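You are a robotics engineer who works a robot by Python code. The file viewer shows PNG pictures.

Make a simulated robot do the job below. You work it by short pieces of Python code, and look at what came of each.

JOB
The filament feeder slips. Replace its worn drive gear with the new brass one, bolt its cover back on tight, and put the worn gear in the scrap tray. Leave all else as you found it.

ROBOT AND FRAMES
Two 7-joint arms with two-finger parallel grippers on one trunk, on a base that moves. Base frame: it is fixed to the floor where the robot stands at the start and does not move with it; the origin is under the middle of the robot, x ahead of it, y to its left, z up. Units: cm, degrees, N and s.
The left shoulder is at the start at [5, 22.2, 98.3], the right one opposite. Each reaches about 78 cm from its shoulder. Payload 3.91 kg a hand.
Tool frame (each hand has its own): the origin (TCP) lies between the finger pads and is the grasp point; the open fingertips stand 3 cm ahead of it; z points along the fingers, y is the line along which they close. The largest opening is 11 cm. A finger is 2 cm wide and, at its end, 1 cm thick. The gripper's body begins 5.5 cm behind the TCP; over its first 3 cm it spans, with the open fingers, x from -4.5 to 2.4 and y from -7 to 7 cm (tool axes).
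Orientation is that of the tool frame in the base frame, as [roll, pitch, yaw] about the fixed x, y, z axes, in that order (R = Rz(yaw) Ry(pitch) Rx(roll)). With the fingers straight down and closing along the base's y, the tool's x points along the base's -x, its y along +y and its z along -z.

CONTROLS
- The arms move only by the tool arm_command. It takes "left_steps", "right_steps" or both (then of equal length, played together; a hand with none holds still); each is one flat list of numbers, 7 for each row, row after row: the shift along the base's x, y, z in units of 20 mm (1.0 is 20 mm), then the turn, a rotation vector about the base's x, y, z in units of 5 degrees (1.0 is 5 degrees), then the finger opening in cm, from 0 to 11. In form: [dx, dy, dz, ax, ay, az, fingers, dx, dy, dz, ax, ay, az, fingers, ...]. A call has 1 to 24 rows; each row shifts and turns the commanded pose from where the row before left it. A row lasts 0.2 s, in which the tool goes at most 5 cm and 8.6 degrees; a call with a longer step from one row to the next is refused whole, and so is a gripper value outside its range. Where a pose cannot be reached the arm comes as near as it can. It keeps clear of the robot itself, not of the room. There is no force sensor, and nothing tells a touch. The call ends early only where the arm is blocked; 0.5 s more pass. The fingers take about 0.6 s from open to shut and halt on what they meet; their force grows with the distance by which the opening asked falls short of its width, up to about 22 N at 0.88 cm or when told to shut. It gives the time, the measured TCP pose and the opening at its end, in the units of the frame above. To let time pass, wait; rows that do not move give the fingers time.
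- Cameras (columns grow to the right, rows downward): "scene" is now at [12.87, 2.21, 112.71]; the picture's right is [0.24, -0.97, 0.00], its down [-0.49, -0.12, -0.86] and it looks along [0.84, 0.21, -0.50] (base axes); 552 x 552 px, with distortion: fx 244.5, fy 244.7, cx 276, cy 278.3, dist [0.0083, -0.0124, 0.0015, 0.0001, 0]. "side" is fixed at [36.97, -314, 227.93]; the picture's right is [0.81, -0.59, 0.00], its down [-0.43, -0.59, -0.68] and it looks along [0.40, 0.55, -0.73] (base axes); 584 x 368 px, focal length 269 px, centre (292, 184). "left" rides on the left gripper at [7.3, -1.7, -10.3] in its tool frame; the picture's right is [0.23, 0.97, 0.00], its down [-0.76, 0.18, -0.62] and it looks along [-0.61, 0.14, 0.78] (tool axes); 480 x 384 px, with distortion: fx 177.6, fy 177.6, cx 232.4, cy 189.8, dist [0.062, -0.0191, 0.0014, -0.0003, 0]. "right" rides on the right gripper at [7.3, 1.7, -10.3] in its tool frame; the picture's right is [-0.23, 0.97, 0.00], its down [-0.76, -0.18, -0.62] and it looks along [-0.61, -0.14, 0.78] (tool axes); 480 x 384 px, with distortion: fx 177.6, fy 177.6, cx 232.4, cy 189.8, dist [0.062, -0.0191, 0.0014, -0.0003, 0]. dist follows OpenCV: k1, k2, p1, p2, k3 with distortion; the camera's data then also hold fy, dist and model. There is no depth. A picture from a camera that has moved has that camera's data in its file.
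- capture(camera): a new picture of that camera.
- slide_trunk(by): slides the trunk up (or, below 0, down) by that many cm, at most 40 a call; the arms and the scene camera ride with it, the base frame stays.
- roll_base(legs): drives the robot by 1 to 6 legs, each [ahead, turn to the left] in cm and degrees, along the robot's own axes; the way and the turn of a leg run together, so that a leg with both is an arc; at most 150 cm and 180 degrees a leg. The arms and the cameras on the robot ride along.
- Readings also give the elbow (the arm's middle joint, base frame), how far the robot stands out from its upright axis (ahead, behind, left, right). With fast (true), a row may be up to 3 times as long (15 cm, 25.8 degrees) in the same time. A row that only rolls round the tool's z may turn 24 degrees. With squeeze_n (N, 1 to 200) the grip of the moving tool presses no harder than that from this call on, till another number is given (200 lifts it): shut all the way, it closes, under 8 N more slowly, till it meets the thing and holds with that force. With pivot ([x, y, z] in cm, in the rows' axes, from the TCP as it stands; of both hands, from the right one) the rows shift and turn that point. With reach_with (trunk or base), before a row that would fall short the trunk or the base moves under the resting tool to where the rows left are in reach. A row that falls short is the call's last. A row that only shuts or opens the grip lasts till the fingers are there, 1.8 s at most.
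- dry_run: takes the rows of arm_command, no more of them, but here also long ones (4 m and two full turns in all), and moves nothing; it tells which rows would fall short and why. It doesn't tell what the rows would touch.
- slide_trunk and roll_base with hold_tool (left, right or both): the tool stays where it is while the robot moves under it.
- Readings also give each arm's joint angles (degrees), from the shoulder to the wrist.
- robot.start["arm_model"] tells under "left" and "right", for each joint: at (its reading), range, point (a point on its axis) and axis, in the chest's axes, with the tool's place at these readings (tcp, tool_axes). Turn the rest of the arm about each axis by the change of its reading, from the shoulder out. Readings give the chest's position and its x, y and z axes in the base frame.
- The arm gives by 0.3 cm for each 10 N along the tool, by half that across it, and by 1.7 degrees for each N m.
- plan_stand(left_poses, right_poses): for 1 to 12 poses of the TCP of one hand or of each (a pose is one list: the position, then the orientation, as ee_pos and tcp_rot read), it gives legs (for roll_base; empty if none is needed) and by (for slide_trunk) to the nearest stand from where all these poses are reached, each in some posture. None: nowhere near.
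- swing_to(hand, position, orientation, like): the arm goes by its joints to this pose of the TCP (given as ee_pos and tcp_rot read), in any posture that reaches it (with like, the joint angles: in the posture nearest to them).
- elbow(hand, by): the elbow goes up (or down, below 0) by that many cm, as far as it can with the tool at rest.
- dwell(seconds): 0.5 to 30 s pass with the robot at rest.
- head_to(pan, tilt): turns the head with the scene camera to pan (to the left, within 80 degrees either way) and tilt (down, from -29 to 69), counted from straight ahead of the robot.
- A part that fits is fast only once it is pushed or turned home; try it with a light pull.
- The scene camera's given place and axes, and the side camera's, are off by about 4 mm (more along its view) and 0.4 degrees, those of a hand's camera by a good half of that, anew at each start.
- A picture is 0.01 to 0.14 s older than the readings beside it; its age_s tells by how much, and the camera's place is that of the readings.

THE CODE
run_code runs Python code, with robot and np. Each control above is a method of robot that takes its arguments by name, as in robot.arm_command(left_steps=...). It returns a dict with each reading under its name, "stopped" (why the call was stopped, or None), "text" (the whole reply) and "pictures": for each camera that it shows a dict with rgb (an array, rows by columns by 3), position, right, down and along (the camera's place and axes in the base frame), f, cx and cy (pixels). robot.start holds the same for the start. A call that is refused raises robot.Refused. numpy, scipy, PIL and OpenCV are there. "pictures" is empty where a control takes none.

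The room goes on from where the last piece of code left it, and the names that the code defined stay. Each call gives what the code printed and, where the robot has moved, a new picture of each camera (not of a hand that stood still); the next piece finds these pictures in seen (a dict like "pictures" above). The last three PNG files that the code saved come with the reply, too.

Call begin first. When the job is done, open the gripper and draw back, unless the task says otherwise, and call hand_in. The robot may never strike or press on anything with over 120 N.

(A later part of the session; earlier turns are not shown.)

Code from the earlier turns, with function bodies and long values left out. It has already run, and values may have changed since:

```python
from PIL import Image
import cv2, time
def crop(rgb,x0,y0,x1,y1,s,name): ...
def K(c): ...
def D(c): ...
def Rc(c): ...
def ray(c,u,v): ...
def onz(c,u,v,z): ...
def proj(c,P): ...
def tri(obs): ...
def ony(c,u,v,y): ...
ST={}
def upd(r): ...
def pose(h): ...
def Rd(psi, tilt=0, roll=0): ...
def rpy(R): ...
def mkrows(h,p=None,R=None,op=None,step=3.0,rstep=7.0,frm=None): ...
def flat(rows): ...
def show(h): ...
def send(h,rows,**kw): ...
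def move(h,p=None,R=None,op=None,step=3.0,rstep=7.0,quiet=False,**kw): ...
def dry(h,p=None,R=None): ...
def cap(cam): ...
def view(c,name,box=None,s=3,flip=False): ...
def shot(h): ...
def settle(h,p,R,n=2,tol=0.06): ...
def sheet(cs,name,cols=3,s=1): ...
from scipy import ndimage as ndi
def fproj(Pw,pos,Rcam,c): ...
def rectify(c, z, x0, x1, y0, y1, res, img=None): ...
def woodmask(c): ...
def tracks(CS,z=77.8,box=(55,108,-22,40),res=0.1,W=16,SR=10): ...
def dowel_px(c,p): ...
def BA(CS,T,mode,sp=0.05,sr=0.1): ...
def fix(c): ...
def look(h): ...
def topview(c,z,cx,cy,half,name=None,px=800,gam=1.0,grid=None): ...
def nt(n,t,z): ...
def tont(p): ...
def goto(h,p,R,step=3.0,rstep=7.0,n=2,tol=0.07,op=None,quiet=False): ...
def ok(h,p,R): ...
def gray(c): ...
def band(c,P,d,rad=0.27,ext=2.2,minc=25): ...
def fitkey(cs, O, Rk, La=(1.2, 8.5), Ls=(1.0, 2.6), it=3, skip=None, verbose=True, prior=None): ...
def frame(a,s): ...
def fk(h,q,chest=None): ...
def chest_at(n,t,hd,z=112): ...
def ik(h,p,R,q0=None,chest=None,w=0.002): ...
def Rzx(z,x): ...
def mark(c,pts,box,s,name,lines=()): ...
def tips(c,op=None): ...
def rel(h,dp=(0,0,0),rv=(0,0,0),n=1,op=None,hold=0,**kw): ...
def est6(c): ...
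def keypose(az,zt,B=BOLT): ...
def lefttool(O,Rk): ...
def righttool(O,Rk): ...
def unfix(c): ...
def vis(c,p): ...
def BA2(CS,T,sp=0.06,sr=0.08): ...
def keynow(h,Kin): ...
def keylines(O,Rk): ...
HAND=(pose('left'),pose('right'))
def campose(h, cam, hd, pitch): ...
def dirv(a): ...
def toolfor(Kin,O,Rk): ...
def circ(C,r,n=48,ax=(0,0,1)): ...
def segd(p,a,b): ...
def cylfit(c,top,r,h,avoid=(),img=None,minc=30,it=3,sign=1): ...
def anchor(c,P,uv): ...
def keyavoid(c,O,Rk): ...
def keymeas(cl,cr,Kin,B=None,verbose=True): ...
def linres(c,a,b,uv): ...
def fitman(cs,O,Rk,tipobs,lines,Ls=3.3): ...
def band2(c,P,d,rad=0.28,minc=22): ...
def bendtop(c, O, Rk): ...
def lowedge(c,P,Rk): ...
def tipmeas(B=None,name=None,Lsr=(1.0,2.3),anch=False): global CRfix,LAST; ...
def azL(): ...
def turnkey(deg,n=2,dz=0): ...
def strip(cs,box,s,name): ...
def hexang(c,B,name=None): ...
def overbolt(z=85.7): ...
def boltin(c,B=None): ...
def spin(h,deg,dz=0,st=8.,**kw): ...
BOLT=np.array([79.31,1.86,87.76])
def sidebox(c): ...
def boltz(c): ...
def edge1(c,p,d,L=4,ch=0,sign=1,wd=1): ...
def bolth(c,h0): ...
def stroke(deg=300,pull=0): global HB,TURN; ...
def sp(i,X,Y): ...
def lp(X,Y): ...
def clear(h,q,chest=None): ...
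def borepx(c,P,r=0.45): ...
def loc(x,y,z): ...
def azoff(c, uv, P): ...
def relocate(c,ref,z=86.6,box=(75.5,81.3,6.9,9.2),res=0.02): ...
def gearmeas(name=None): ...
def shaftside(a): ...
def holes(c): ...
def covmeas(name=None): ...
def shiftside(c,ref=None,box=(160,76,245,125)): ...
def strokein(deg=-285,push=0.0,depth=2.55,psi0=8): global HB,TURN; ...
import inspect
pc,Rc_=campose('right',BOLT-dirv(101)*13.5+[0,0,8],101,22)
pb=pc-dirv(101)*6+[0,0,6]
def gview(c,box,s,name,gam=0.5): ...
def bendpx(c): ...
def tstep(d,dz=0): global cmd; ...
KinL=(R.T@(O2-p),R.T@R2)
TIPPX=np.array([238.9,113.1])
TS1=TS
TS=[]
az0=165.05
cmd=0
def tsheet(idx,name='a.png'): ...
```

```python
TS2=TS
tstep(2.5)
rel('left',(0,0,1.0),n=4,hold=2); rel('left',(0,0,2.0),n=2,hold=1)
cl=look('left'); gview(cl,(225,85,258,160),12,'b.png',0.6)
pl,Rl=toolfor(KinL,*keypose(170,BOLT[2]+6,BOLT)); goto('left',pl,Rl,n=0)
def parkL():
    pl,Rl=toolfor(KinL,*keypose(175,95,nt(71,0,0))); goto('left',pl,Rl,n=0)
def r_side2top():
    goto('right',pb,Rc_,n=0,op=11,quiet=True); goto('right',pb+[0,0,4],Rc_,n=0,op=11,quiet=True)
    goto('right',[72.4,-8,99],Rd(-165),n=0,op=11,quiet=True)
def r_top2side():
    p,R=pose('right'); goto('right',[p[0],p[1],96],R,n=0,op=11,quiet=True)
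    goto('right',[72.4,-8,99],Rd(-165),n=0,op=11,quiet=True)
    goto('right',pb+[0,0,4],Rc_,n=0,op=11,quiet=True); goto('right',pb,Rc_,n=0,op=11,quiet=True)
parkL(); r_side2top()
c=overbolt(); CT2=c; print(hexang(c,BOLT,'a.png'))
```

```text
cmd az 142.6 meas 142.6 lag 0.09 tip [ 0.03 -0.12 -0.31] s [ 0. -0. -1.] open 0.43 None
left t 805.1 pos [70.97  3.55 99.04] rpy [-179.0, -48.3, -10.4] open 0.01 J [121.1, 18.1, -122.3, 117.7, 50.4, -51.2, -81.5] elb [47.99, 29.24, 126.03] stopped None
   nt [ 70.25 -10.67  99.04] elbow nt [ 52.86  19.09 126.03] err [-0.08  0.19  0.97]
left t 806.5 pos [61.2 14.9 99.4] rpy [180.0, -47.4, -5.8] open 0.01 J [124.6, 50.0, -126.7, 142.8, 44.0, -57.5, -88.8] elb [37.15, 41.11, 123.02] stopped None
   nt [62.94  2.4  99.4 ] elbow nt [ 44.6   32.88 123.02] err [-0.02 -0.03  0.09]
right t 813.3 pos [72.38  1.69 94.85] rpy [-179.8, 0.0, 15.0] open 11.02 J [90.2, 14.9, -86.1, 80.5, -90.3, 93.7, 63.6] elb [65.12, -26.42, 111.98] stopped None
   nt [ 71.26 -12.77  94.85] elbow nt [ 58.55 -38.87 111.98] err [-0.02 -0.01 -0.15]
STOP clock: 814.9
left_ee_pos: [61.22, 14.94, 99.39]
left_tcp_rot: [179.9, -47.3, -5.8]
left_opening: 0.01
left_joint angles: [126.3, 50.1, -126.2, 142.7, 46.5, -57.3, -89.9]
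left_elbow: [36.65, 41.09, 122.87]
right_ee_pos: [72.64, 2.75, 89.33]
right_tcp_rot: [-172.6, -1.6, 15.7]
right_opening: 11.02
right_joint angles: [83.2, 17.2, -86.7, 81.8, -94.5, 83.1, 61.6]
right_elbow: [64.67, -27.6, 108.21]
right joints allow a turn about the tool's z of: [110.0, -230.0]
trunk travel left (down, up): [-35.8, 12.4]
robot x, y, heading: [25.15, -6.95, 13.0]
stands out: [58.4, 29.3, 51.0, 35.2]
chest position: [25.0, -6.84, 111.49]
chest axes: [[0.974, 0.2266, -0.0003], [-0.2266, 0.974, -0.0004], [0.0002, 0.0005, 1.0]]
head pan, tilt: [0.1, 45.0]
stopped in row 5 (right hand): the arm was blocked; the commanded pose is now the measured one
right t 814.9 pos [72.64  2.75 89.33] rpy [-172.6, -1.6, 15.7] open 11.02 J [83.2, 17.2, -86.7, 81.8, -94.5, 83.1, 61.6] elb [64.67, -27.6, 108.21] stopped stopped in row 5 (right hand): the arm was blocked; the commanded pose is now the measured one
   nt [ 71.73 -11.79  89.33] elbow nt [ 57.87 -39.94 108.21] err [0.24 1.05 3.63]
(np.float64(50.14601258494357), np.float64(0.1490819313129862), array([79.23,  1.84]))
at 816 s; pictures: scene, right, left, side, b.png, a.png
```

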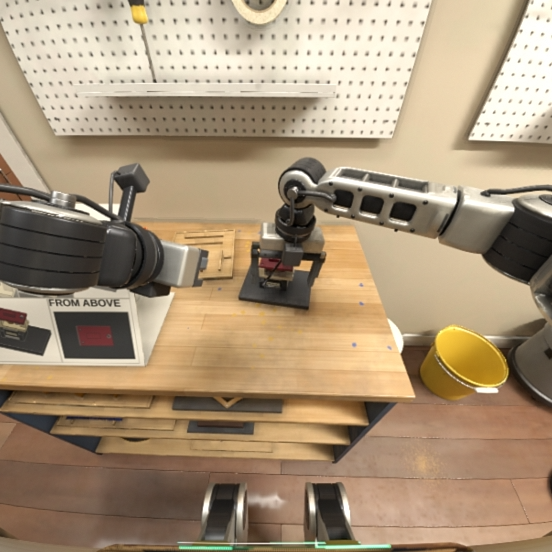

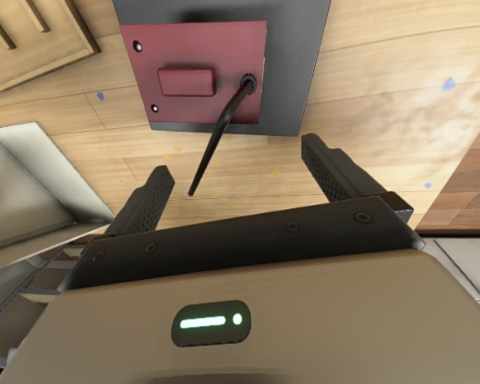

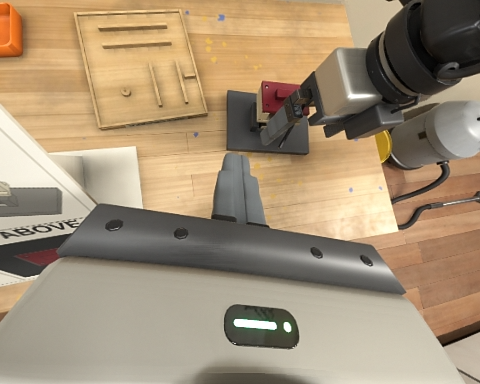

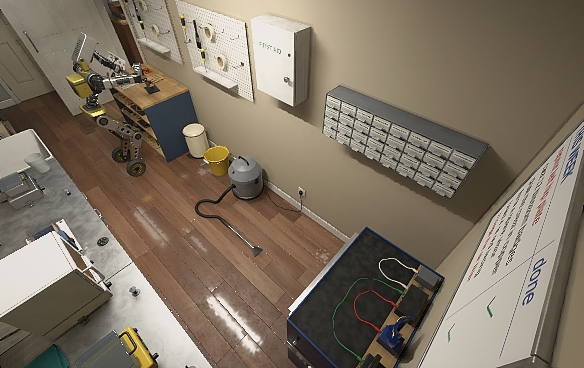

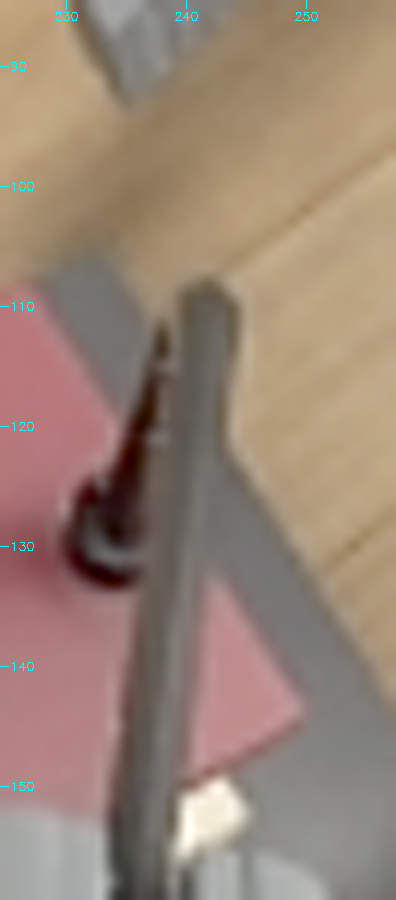

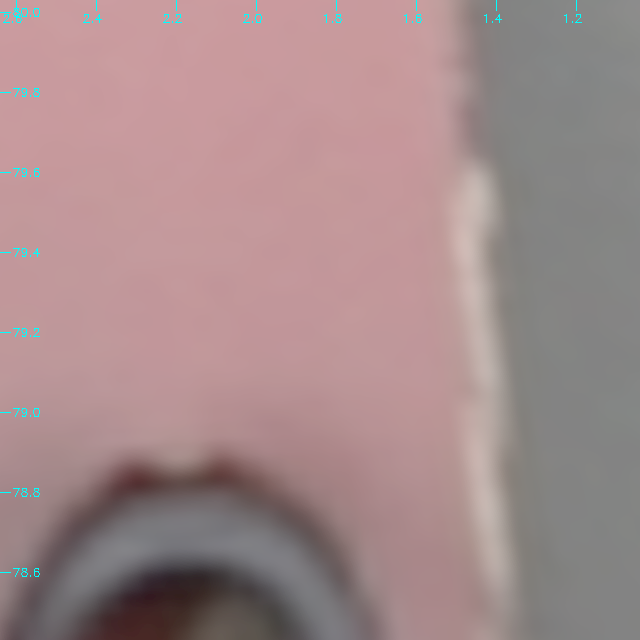

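```python
sc=cap('scene') if 'cap' in globals() else None
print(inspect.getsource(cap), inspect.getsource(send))
cr=look('right'); cl=look('left')
view(sc,'a.png',(215,195,345,325),7)
view(cr,'b.png',(80,0,380,260),4)
view(cl,'c.png',(200,50,380,190),6)
```

```text
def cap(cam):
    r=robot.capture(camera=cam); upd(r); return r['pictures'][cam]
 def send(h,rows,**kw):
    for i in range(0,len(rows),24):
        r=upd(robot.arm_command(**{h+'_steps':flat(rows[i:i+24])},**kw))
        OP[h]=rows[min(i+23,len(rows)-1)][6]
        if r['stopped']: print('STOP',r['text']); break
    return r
at 817 s; pictures: a.png, b.png, c.png
```

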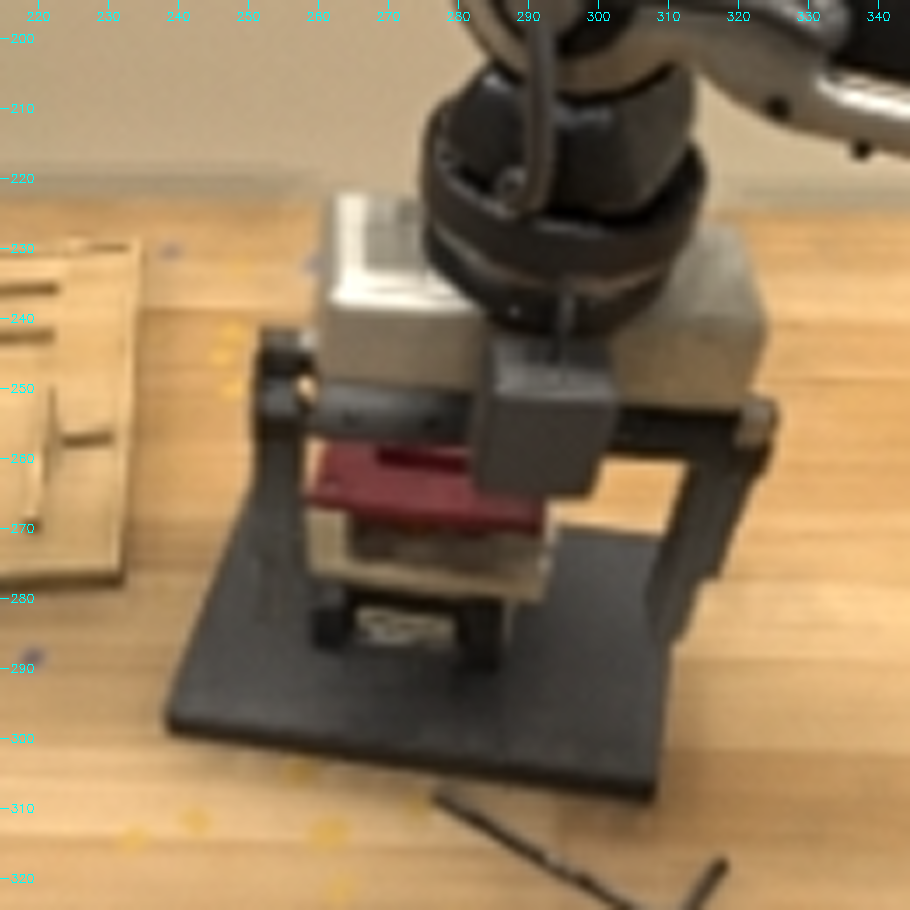

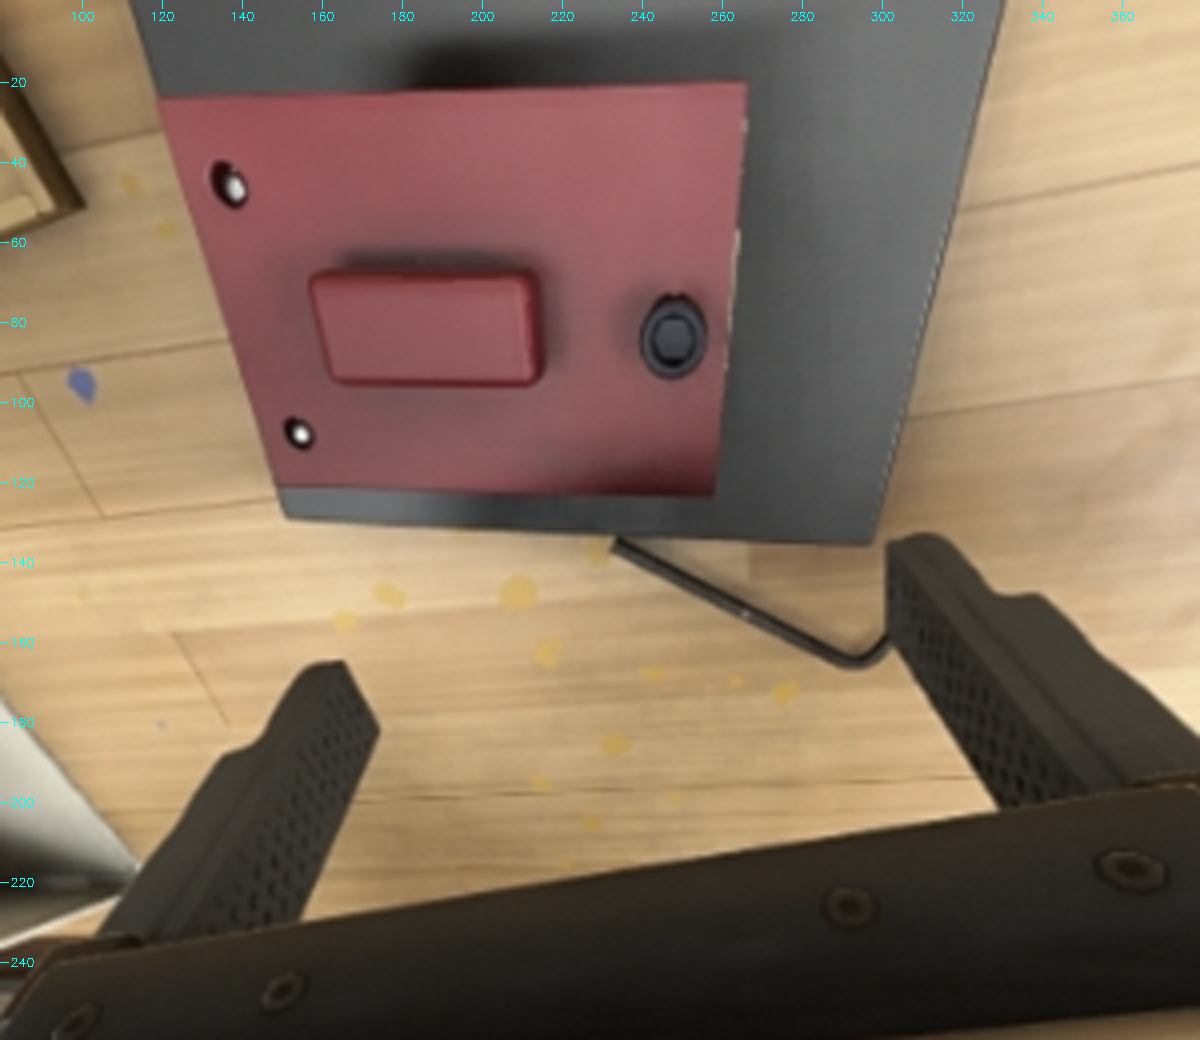

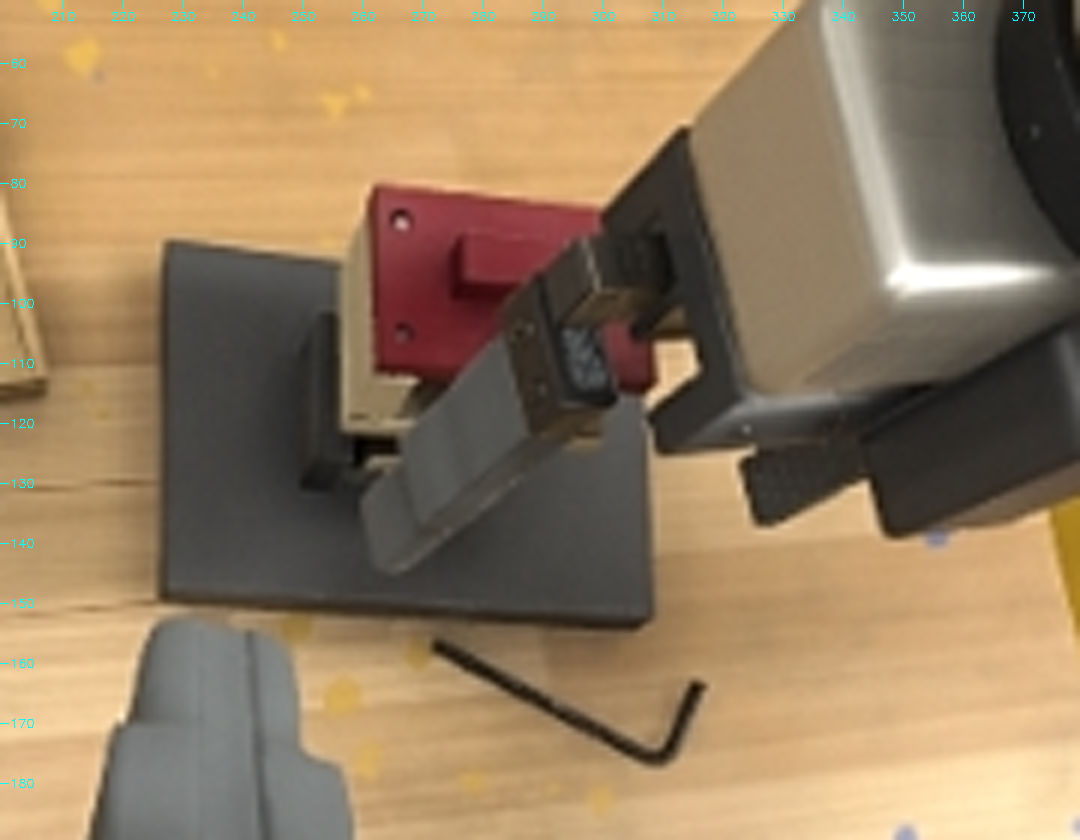

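```python
CM=(sc,cr,cl)
for nm,c_,pts in (('now',cr,[(119,24),(266,20),(258,123.5),(148.5,121),(247.5,84)]),):
    P=np.array([onz(c_,u,v,87.1) for u,v in pts[:4]]); print(P, onz(c_,*pts[4],87.76)); 
    print(np.degrees(np.arctan2(*(P[0]-P[3])[[1,0]])),np.degrees(np.arctan2(*(P[1]-P[2])[[1,0]])),np.degrees(np.arctan2(*(P[3]-P[2])[[1,0]]))-90)
B2=onz(cr,247.5,84,87.76); print(hexang(cr,B2,'a.png'))
print([onz(cr,u,v,78.27) for u,v in [(233,135.5),(293,167)]],[onz(cl,u,v,78.27) for u,v in [(272,157),(310.5,177.5),(316,163)]])
p,R=pose('right'); rel('right',(0,0,6),n=3); goto('right',[72.4,1.7,96],Rd(-165),n=0,op=11)
```

```text
[[80.5   9.32 87.1 ]
 [80.99  1.57 87.1 ]
 [76.05  1.26 87.1 ]
 [75.51  9.06 87.1 ]] [78.37  2.18 87.76]
2.9511414521634705 3.591772818339344 3.9656266495760235
(np.float64(35.17624931312085), np.float64(2.355750397275635), array([78.34,  2.16]))
[array([71.53,  3.8 , 78.27]), array([67.98, -4.39, 78.27])] [array([71.52,  3.75, 78.27]), array([67.94, -4.75, 78.27]), array([71.2 , -6.02, 78.27])]
right t 819.1 pos [72.52  1.88 95.99] rpy [179.8, -0.2, 15.2] open 11.02 J [91.5, 14.0, -85.5, 79.5, -89.8, 95.1, 63.3] elb [64.69, -25.66, 112.31] stopped None
   nt [ 71.44 -12.62  95.99] elbow nt [ 58.28 -38.04 112.31] err [ 0.12  0.18 -0.01]
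at 819 s; pictures: scene, right, side, a.png
```

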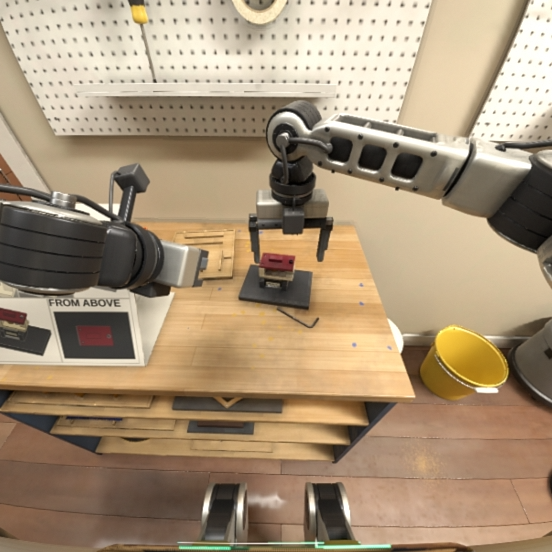

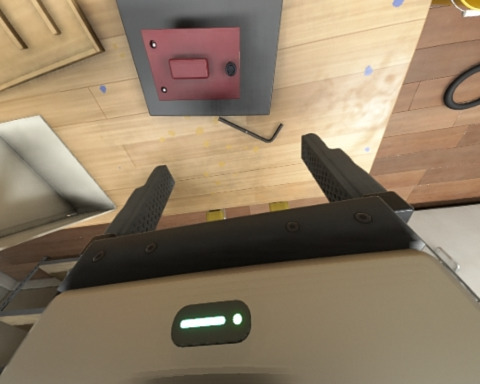

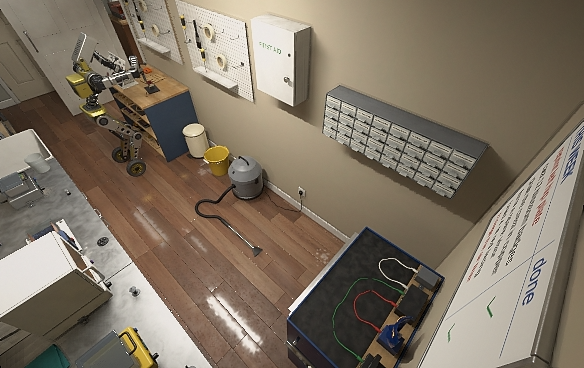

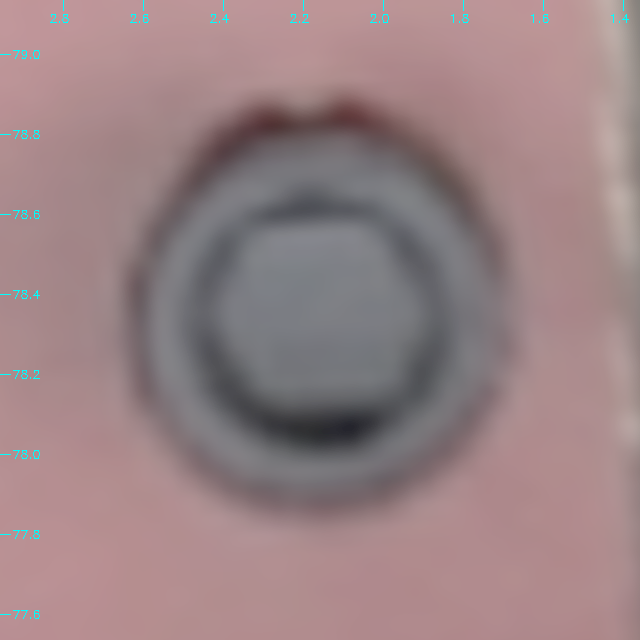

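```python
def edges(g,v,u0,u1):
    s=np.arange(u0,u1,0.05); pr=ndi.map_coordinates(g,[np.full_like(s,v),s],order=3); d=np.gradient(pr); return s[np.argmin(d)],s[np.argmax(d)]
import matplotlib; matplotlib.use('Agg'); import matplotlib.pyplot as plt
fig,ax=plt.subplots(3,2,figsize=(13,10))
for k,(T,a0) in enumerate(((TS1,224.69),(TS2,165.05))):
    X=[];Y=[]
    for cm,az,a,b in T:
        f=a['rgb'].astype(float); g=np.log(f[...,0]+25)
        e1=np.mean([edges(g,v,239,252) for v in (97,98,99)],0)
        s=np.arange(88,100,.05); pr=ndi.map_coordinates(g,[s,np.full_like(s,245.7)],order=3); top=s[np.argmin(np.gradient(pr))]
        X.append(a0+cm); Y.append([az-a0-cm,e1.mean(),top])
    Y=np.array(Y)
    for j,nm in enumerate(['lag','bend u','bend top v']): ax[j,k].plot(X,Y[:,j],'o-'); ax[j,k].set_title(nm); ax[j,k].invert_xaxis(); ax[j,k].grid()
plt.savefig('a.png',dpi=80)
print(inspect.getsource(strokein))
# key lever direction when it stood alone in the socket
for z in (89,90,90.7): 
    P=onz(CT2,192,194,z); print(z,P,np.degrees(np.arctan2(*(P-B2)[[1,0]])),np.hypot(*(P-B2)[:2]))
view(CT2,'b.png',(150,40,300,210),6)
```

```text
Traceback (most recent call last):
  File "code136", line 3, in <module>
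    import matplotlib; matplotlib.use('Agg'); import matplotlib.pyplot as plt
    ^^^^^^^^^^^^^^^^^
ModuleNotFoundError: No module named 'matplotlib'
at 819 s; pictures: none, as the robot has not moved
```

```python
for k,(T,a0) in enumerate(((TS1,224.69),(TS2,165.05))):
    print('bite',k+1)
    for cm,az,a,b in T:
        f=a['rgb'].astype(float); g=np.log(f[...,0]+25)
        e1=np.mean([edges(g,v,239,252) for v in (97,98,99)],0)
        s=np.arange(88,100,.05); pr=ndi.map_coordinates(g,[s,np.full_like(s,245.7)],order=3); top=s[np.argmin(np.gradient(pr))]
        s=np.arange(228,239,.05); pr=np.mean([ndi.map_coordinates(g,[np.full_like(s,v),s],order=3) for v in (113,114,115)],0); bl=s[np.argmin(np.gradient(pr))]
        print('%.1f lag %+.2f bend u %.2f (%.2f %.2f) top v %.2f bolt left edge %.2f'%(a0+cm,az-a0-cm,e1.mean(),e1[0],e1[1],top,bl))
for z in (89,90,90.7,91.5): 
    P=onz(CT2,192,194,z); print(z,P,np.degrees(np.arctan2(*(P-B2)[[1,0]])),np.hypot(*(P-B2)[:2]))
view(CT2,'b.png',(150,40,300,210),6)
```

```text
bite 1
220.7 lag -0.13 bend u 245.66 (242.62 248.70) top v 93.55 bolt left edge 235.45
216.7 lag -0.06 bend u 245.50 (242.47 248.53) top v 93.30 bolt left edge 235.40
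212.7 lag -0.21 bend u 245.86 (243.07 248.65) top v 93.25 bolt left edge 235.50
208.7 lag +0.14 bend u 245.46 (242.40 248.52) top v 92.55 bolt left edge 235.45
204.7 lag -0.18 bend u 245.50 (242.37 248.63) top v 92.60 bolt left edge 235.50
200.7 lag +0.07 bend u 245.66 (242.78 248.53) top v 92.55 bolt left edge 235.45
196.7 lag +0.22 bend u 245.23 (242.13 248.33) top v 92.60 bolt left edge 234.90
192.7 lag -0.16 bend u 246.41 (242.35 250.47) top v 92.70 bolt left edge 235.30
188.7 lag -0.16 bend u 245.58 (242.58 248.57) top v 92.80 bolt left edge 235.35
184.7 lag +0.04 bend u 245.58 (242.65 248.50) top v 92.80 bolt left edge 235.45
181.7 lag -0.36 bend u 245.58 (242.62 248.55) top v 93.05 bolt left edge 235.50
178.7 lag -0.08 bend u 245.43 (242.33 248.52) top v 92.90 bolt left edge 235.45
175.7 lag -0.03 bend u 245.25 (242.27 248.23) top v 92.70 bolt left edge 235.05
172.7 lag +0.09 bend u 245.20 (242.22 248.18) top v 92.65 bolt left edge 234.90
169.7 lag +0.29 bend u 244.98 (241.87 248.10) top v 92.65 bolt left edge 234.75
166.7 lag +0.37 bend u 244.80 (241.82 247.78) top v 92.60 bolt left edge 235.00
163.7 lag +0.39 bend u 244.78 (241.65 247.90) top v 92.65 bolt left edge 235.10
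160.7 lag +0.59 bend u 244.68 (241.72 247.65) top v 92.60 bolt left edge 234.80
157.7 lag +0.57 bend u 244.57 (241.52 247.62) top v 92.60 bolt left edge 234.60
160.2 lag +0.07 bend u 244.92 (241.32 248.52) top v 92.50 bolt left edge 234.05
162.7 lag -0.18 bend u 245.10 (241.65 248.55) top v 92.50 bolt left edge 233.90
bite 2
162.6 lag -0.19 bend u 245.76 (242.62 248.90) top v 92.70 bolt left edge 235.55
160.1 lag -0.01 bend u 245.53 (242.23 248.83) top v 92.65 bolt left edge 235.45
157.6 lag +0.01 bend u 245.34 (242.07 248.62) top v 92.60 bolt left edge 234.90
155.1 lag -0.38 bend u 243.78 (240.47 247.08) top v 92.65 bolt left edge 234.85
152.6 lag -0.03 bend u 244.95 (243.02 246.88) top v 92.65 bolt left edge 234.45
150.1 lag +0.19 bend u 243.56 (243.00 244.12) top v 92.65 bolt left edge 234.55
147.6 lag -0.18 bend u 244.67 (242.38 246.95) top v 92.95 bolt left edge 234.65
145.1 lag +0.24 bend u 245.38 (242.13 248.62) top v 93.20 bolt left edge 234.45
142.6 lag -0.01 bend u 245.46 (242.37 248.55) top v 93.50 bolt left edge 233.95
140.1 lag +0.14 bend u 244.93 (242.33 247.52) top v 93.50 bolt left edge 233.75
142.6 lag +0.09 bend u 245.74 (242.87 248.62) top v 93.55 bolt left edge 234.55
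89 [70.71  5.8  89.  ] 154.69320693736495 8.476446092117763
90 [71.6   5.41 90.  ] 154.48600687519703 7.507477725980398
90.7 [72.22  5.14 90.7 ] 154.30598426294847 6.829272377816491
91.5 [72.93  4.83 91.5 ] 154.05086040877973 6.054282921440109
at 819 s; pictures: b.png
```

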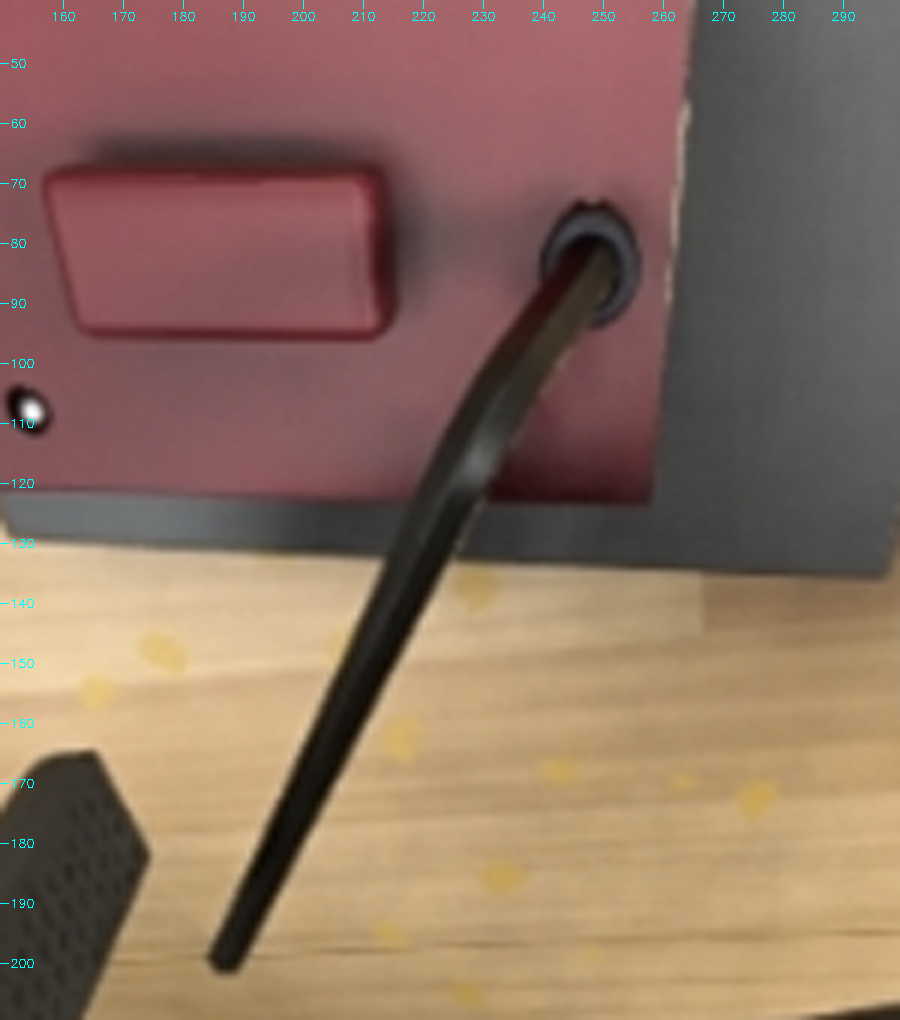

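```python
print([ (j['range']) for j in robot.start['arm_model']['right']['joints']] if 'joints' in robot.start['arm_model']['right'] else robot.start['arm_model']['right'])
print(HAND)
c=look('right'); topview(c,78.27,69.5,-1,7,'a.png',gam=.8)
```

```text
{'at': [107.08, 37.41, -64.42, 114.52, -60.14, 115.16, -92.89], 'range': [[-66.0, 170.0], [-23.0, 147.0], [-147.0, 147.0], [2.0, 144.0], [-164.0, 164.0], [-115.0, 115.0], [-172.0, 172.0]], 'point': [[5.0, -15.78, 0.0], [5.0, -22.22, 0.0], [11.78, -27.65, 2.08], [28.39, -38.87, 8.09], [30.52, -31.05, 12.91], [31.43, -13.35, 21.24], [31.43, -13.35, 15.74]], 'axis': [[0.0, -1.0, 0.0], [0.2937, 0.0, -0.9559], [0.7592, -0.6076, 0.2333], [-0.5157, -0.343, 0.7851], [0.0461, 0.9039, 0.4252], [-0.9987, 0.0508, 0.0003], [-0.0003, -0.0001, -1.0]], 'slides': [False, False, False, False, False, False, False], 'tcp': [31.42, -13.35, 2.24], 'tool_axes': [[-1.0, 0.0004, 0.0003], [0.0004, 1.0, -0.0001], [-0.0003, -0.0001, -1.0]]}
((array([66.28, -1.47, 95.51]), array([[-0.97, -0.22,  0.1 ],
       [-0.22,  0.6 , -0.77],
       [ 0.11, -0.77, -0.63]])), (array([64.05, -5.84, 95.36]), array([[-0.54, -0.81,  0.24],
       [-0.71,  0.59,  0.39],
       [-0.45,  0.04, -0.89]])))
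at 819 s; pictures: a.png
```

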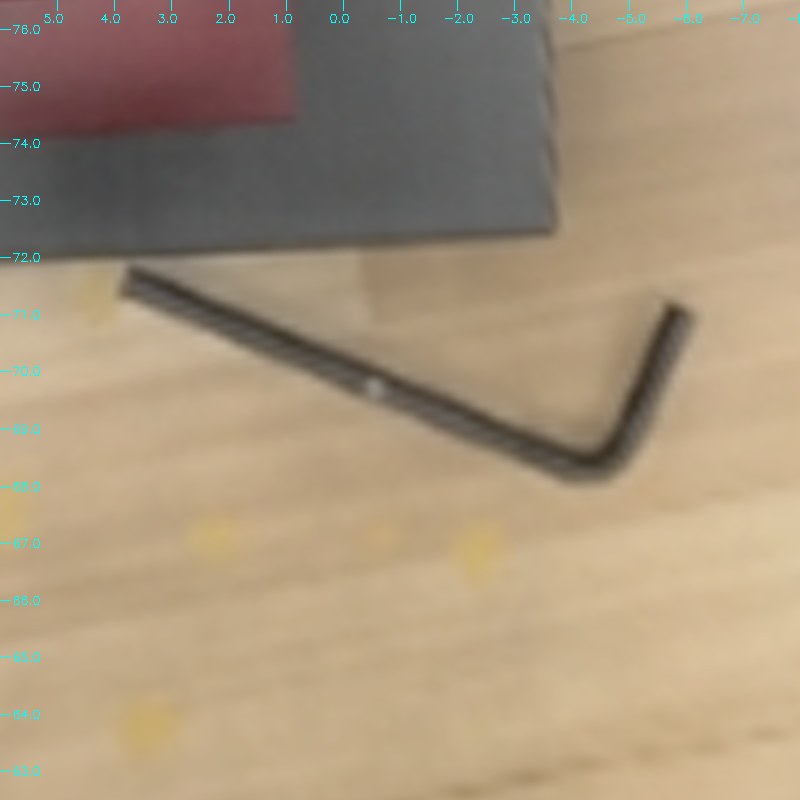

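```python
O=np.array([68.02,-4.62,78.26]); a=np.array([3.56,8.4,0]); a/=np.linalg.norm(a); Rk=frame(a,[a[1],-a[0],0])
Ok,Rkk=fitkey([c,CM[1],CM[2]],O,Rk)
psi=np.degrees(np.arctan2(Rkk[1,0],Rkk[0,0])); print(psi)
G=Ok+4.0*Rkk[:,0]; G[2]=81.05; print(G)
q=np.array(ST['right_joint angles'],float)
for ps in np.arange(-165,68,29):
    q,er=ik('right',np.array([66,-4,97]),Rd(ps),q); print(ps,q.round(0),round(er,2))
q,er=ik('right',G,Rd(psi),q); print(q.round(0),er, fk('right',q)[2][3])
```

```text
n [(14, 7), (13, 2), (14, 7)] rms 0.21 width 0.545 O [68.04 -4.59 78.26] a [ 0.39  0.92 -0.  ] s [ 0.92 -0.39  0.05]
67.21942477036595
[69.59 -0.91 81.05]
-165 [ 92.  27. -84. 104. -87.  96.  75.] 0.0
-136 [ 92.  27. -83. 104. -87.  97.  47.] 0.0
-107 [ 91.  27. -83. 104. -87.  97.  18.] 0.0
-78 [ 91.  27. -83. 104. -87.  97. -11.] 0.0
-49 [ 91.  27. -82. 104. -88.  98. -40.] 0.0
-20 [ 90.  27. -82. 104. -88.  98. -69.] 0.0
9 [ 90.  27. -82. 104. -88.  98. -98.] 0.0
38 [  90.   27.  -81.  104.  -88.   98. -127.] 0.0
67 [  90.   27.  -81.  104.  -88.   99. -156.] 0.0
[  75.   19.  -92.   87. -103.   82. -165.] 0.00038297306138957815 [ 63.78 -28.87 104.26]
at 819 s; pictures: none, as the robot has not moved
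```

```python
goto('right',[66,-5,97],Rd(-165),n=0,op=1.8)
spin('right',232.2); show('right')
print(ok('right',G+[0,0,4],Rd(psi)))
goto('right',G+[0,0,11],Rd(psi),n=0)
goto('right',G+[0,0,4],Rd(psi),n=1,step=2); upd(robot.dwell(seconds=0.5))
c=look('right'); cl=look('left'); O3,R3=fitkey([c],Ok,Rkk)
mark(c,[Ok,Ok+9.1*Rkk[:,0],Ok+3.3*Rkk[:,1],Ok+4*Rkk[:,0]],(150,60,330,230),5,'a.png')
```

```text
right t 820.3 pos [65.81 -5.04 97.17] rpy [-179.8, -0.2, 14.8] open 1.83 J [91.6, 29.4, -83.0, 106.5, -86.5, 96.7, 75.6] elb [64.14, -33.7, 112.26] stopped None
   nt [ 63.48 -18.06  97.17] elbow nt [ 56.13 -45.81 112.26] err [-0.19 -0.04  0.17]
right t 827.1 pos [65.74 -5.09 97.14] rpy [-179.8, -0.3, -112.5] open 1.83 J [88.3, 28.6, -79.6, 106.3, -88.8, 99.9, -156.7] elb [64.2, -33.55, 111.69] stopped None
True
right t 828.1 pos [69.64 -1.11 92.17] rpy [179.9, -0.1, -113.1] open 1.83 J [84.3, 20.9, -83.5, 92.0, -95.1, 94.6, -163.3] elb [64.35, -29.3, 109.21] stopped None
   nt [ 68.02 -14.97  92.17] elbow nt [ 57.22 -41.54 109.21] err [ 0.05 -0.2   0.12]
right t 829.9 pos [69.43 -1.12 85.16] rpy [179.9, 0.0, -113.0] open 1.83 J [77.8, 20.7, -88.2, 90.6, -101.4, 87.6, -163.9] elb [63.95, -29.48, 105.56] stopped None
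   nt [ 67.81 -14.94  85.16] elbow nt [ 56.79 -41.64 105.56] err [-0.16 -0.21  0.11]
n [(13, 7)] rms 0.08 width 0.563 O [67.9  -4.71 78.21] a [0.39 0.92 0.01] s [ 0.92 -0.39  0.09]
at 830 s; pictures: scene, right, side, a.png
```

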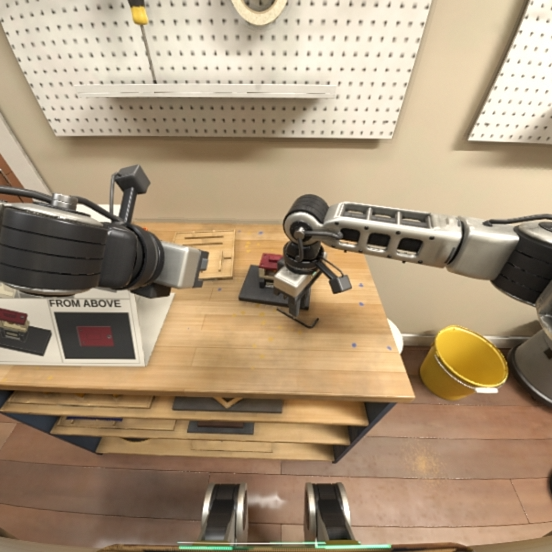

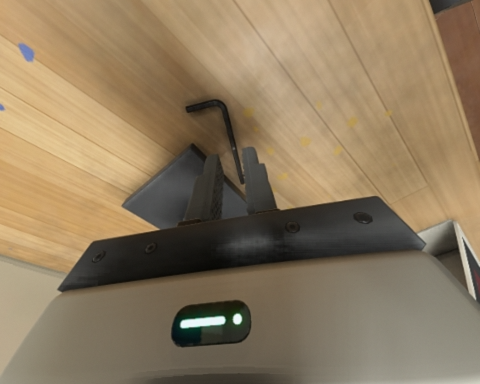

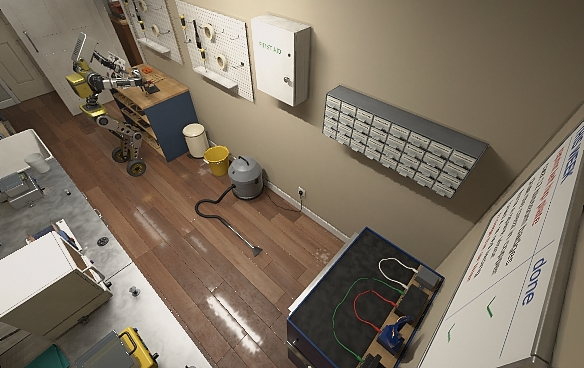

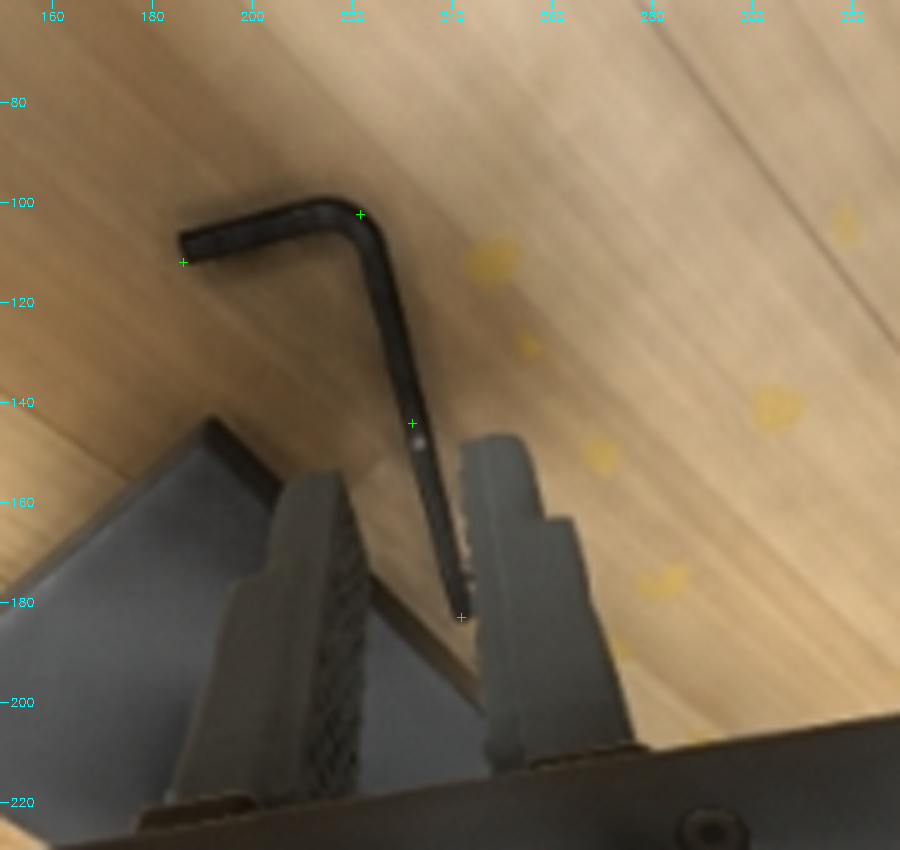

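```python
G=O3+4.0*R3[:,0]; G[2]=81.1
p,R=pose('right'); rel('right',[G[0]-p[0],G[1]-p[1],82.0-p[2]],n=3,hold=3); show('right')
p,R=pose('right'); rel('right',[(G[0]-p[0])*.6,(G[1]-p[1])*.6,81.1-p[2]],n=3,hold=3); show('right')
c=look('right'); O4,R4=fitkey([c],O3,R3,La=(1.0,2.8)); p,R=pose('right'); print('key in tool',R.T@(O4-p),R.T@(O4+4*R4[:,0]-p))
view(c,'a.png',(160,70,320,230),5); view(cap('scene'),'b.png',(240,240,350,345),7)
```

```text
right t 831.6 pos [69.31 -0.83 81.84] rpy [179.9, 0.0, -113.0] open 1.83 J [74.7, 19.8, -90.3, 88.6, -104.2, 84.2, -164.4] elb [63.93, -29.11, 104.0] stopped None
right t 832.9 pos [69.4  -1.05 81.1 ] rpy [179.9, 0.0, -113.0] open 1.83 J [74.2, 20.1, -90.7, 88.3, -104.6, 83.6, -164.7] elb [63.81, -29.26, 104.06] stopped None
n [(13, 0)] rms 0.05 width 0.555 O [67.91 -4.71 78.21] a [0.38 0.92 0.  ] s [ 0.92 -0.38  0.09]
key in tool [ 3.95 -0.07  2.89] [-0.05 -0.04  2.87]
at 833 s; pictures: scene, right, side, a.png, b.png
```

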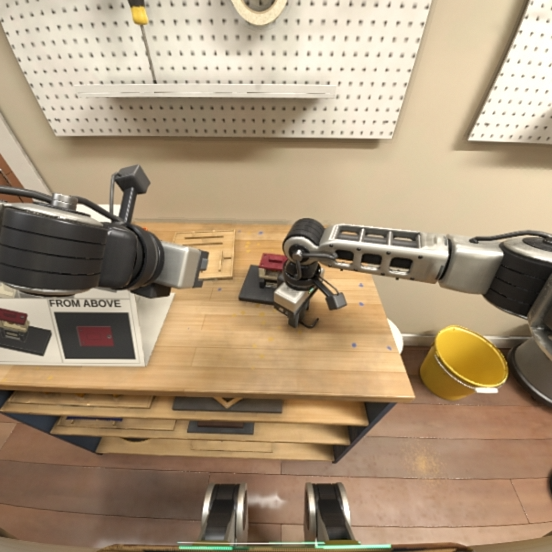

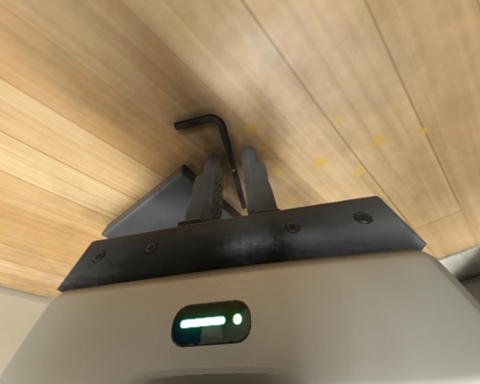

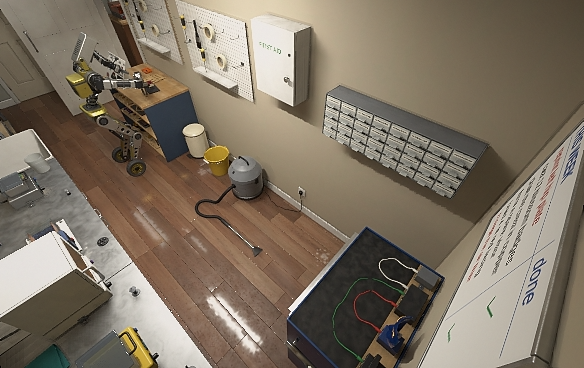

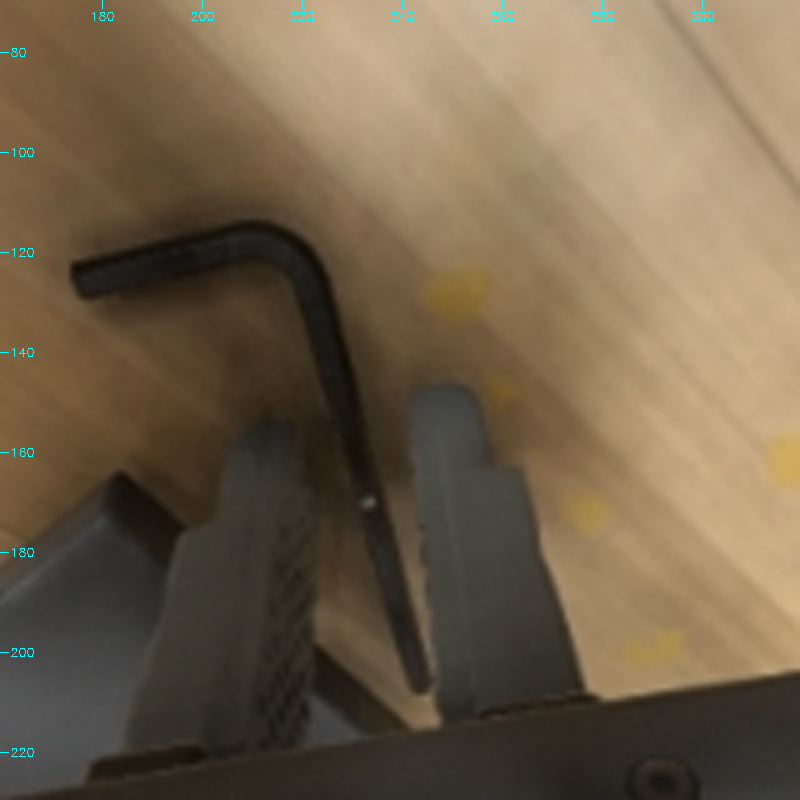

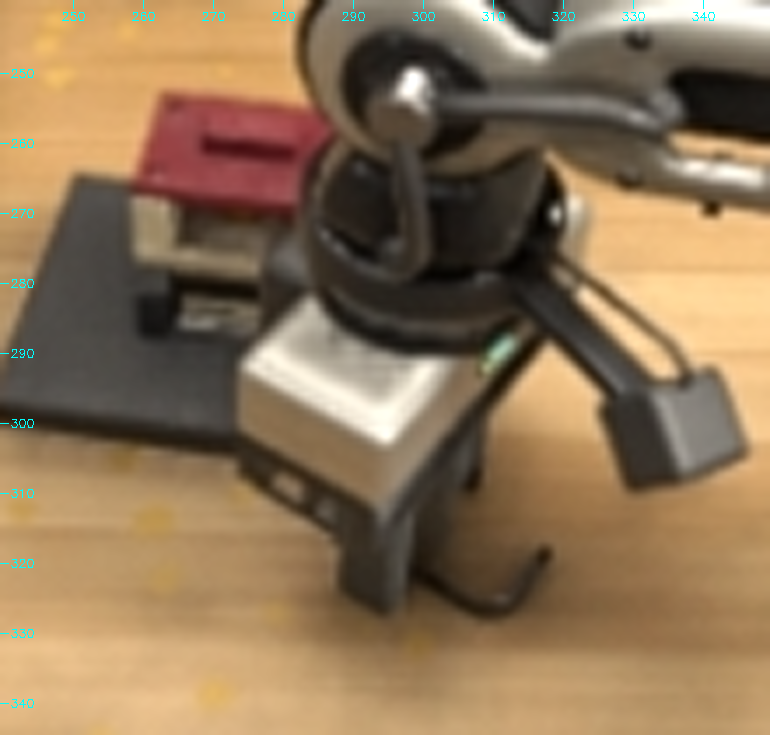

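```python
c0=c
rel('right',(0,0,-0.15),n=1,hold=3); show('right'); c1=look('right')
print(onz(c0,251.5,127.5,78), proj(c1,onz(c0,251.5,127.5,78)))
rel('right',op=0,hold=3); show('right'); c2=look('right')
rel('right',(0,0,1.0),n=4,hold=2); show('right'); c3=look('right')
strip([c0,c1,c2,c3],(165,95,275,225),4,'a.png')
```

```text
right t 833.8 pos [69.44 -1.33 80.99] rpy [-180.0, 0.0, -113.0] open 1.81 J [74.1, 20.0, -90.8, 88.2, -104.8, 83.4, -164.7] elb [63.45, -29.05, 103.89] stopped None
[66.59 -2.4  78.  ] [253.95 130.7 ]
right t 835.0 pos [69.44 -1.32 80.99] rpy [-180.0, 0.0, -113.0] open 0.49 J [74.1, 20.0, -90.8, 88.2, -104.8, 83.4, -164.7] elb [63.45, -29.05, 103.89] stopped None
right t 836.3 pos [69.53 -1.08 81.71] rpy [179.9, 0.0, -113.0] open 0.49 J [74.9, 20.1, -90.3, 88.6, -104.1, 84.2, -164.6] elb [64.01, -29.15, 104.25] stopped None
at 836 s; pictures: scene, right, side, a.png
```

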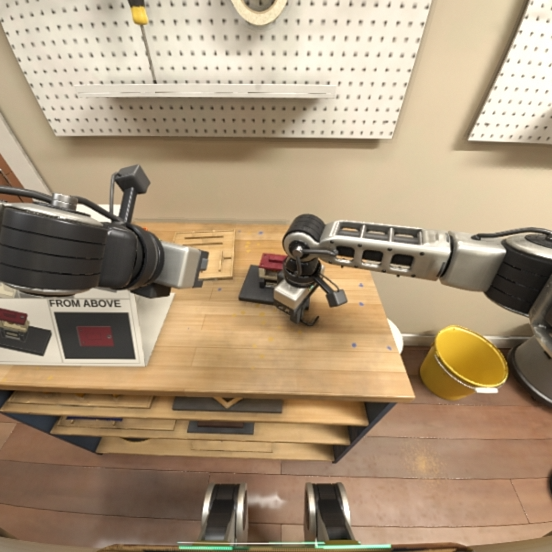

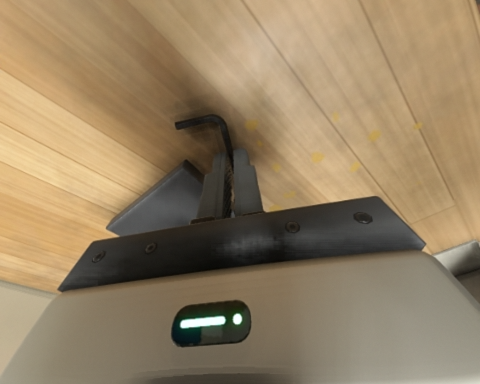

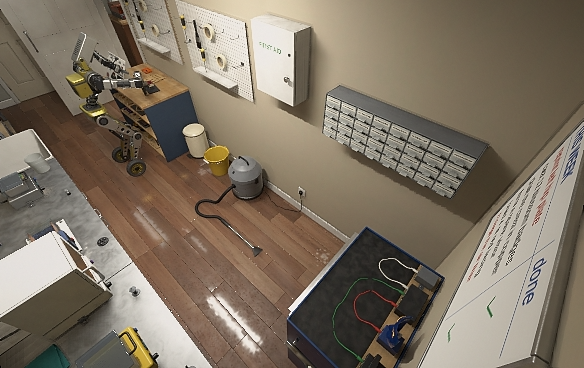

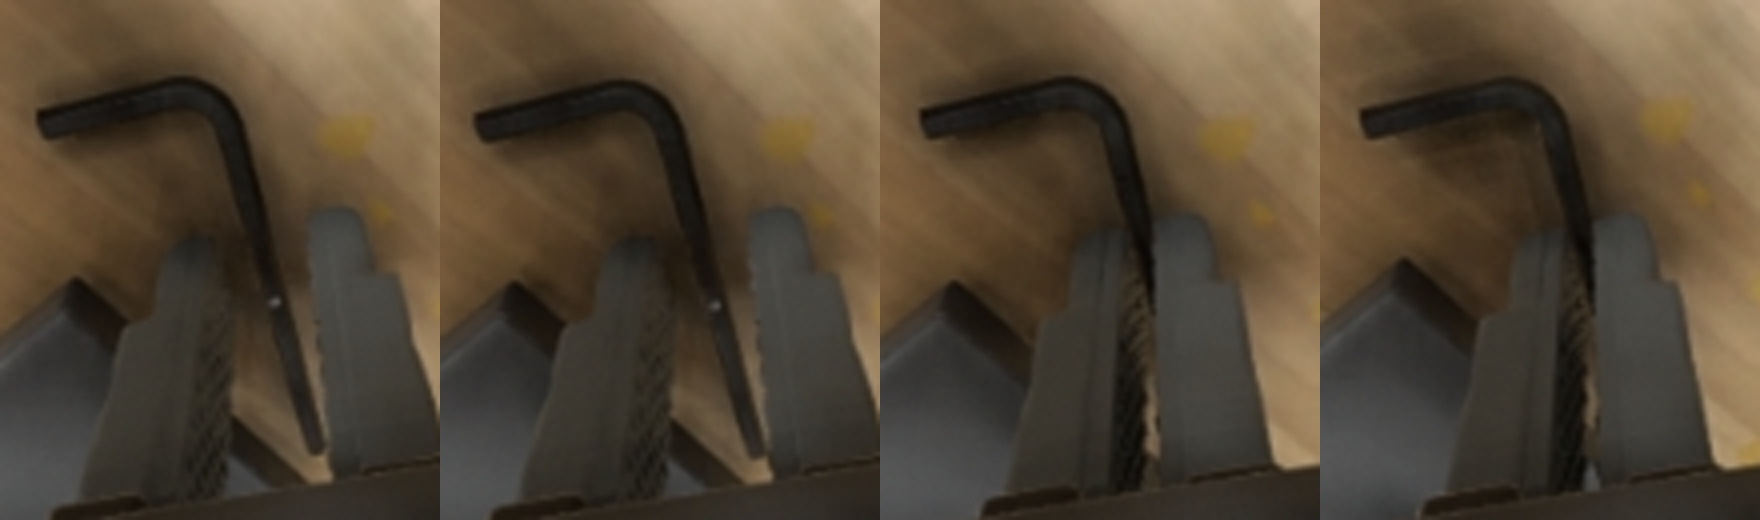

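```python
rel('right',(0,0,1.5),n=3,hold=1); c4=look('right'); upd(robot.dwell(seconds=4)); show('right'); c5=look('right'); upd(robot.dwell(seconds=4)); show('right'); c6=look('right')
strip([c3,c4,c5,c6],(165,95,275,225),4,'a.png')
```

```text
right t 841.4 pos [69.47 -1.2  83.27] rpy [-180.0, 0.0, -113.0] open 0.49 J [76.3, 20.6, -89.4, 89.8, -102.8, 85.7, -164.2] elb [64.02, -29.57, 104.92] stopped None
right t 845.4 pos [69.47 -1.2  83.27] rpy [-180.0, 0.0, -113.0] open 0.49 J [76.3, 20.6, -89.4, 89.8, -102.8, 85.7, -164.2] elb [64.02, -29.57, 104.92] stopped None
at 845 s; pictures: scene, right, side, a.png
```

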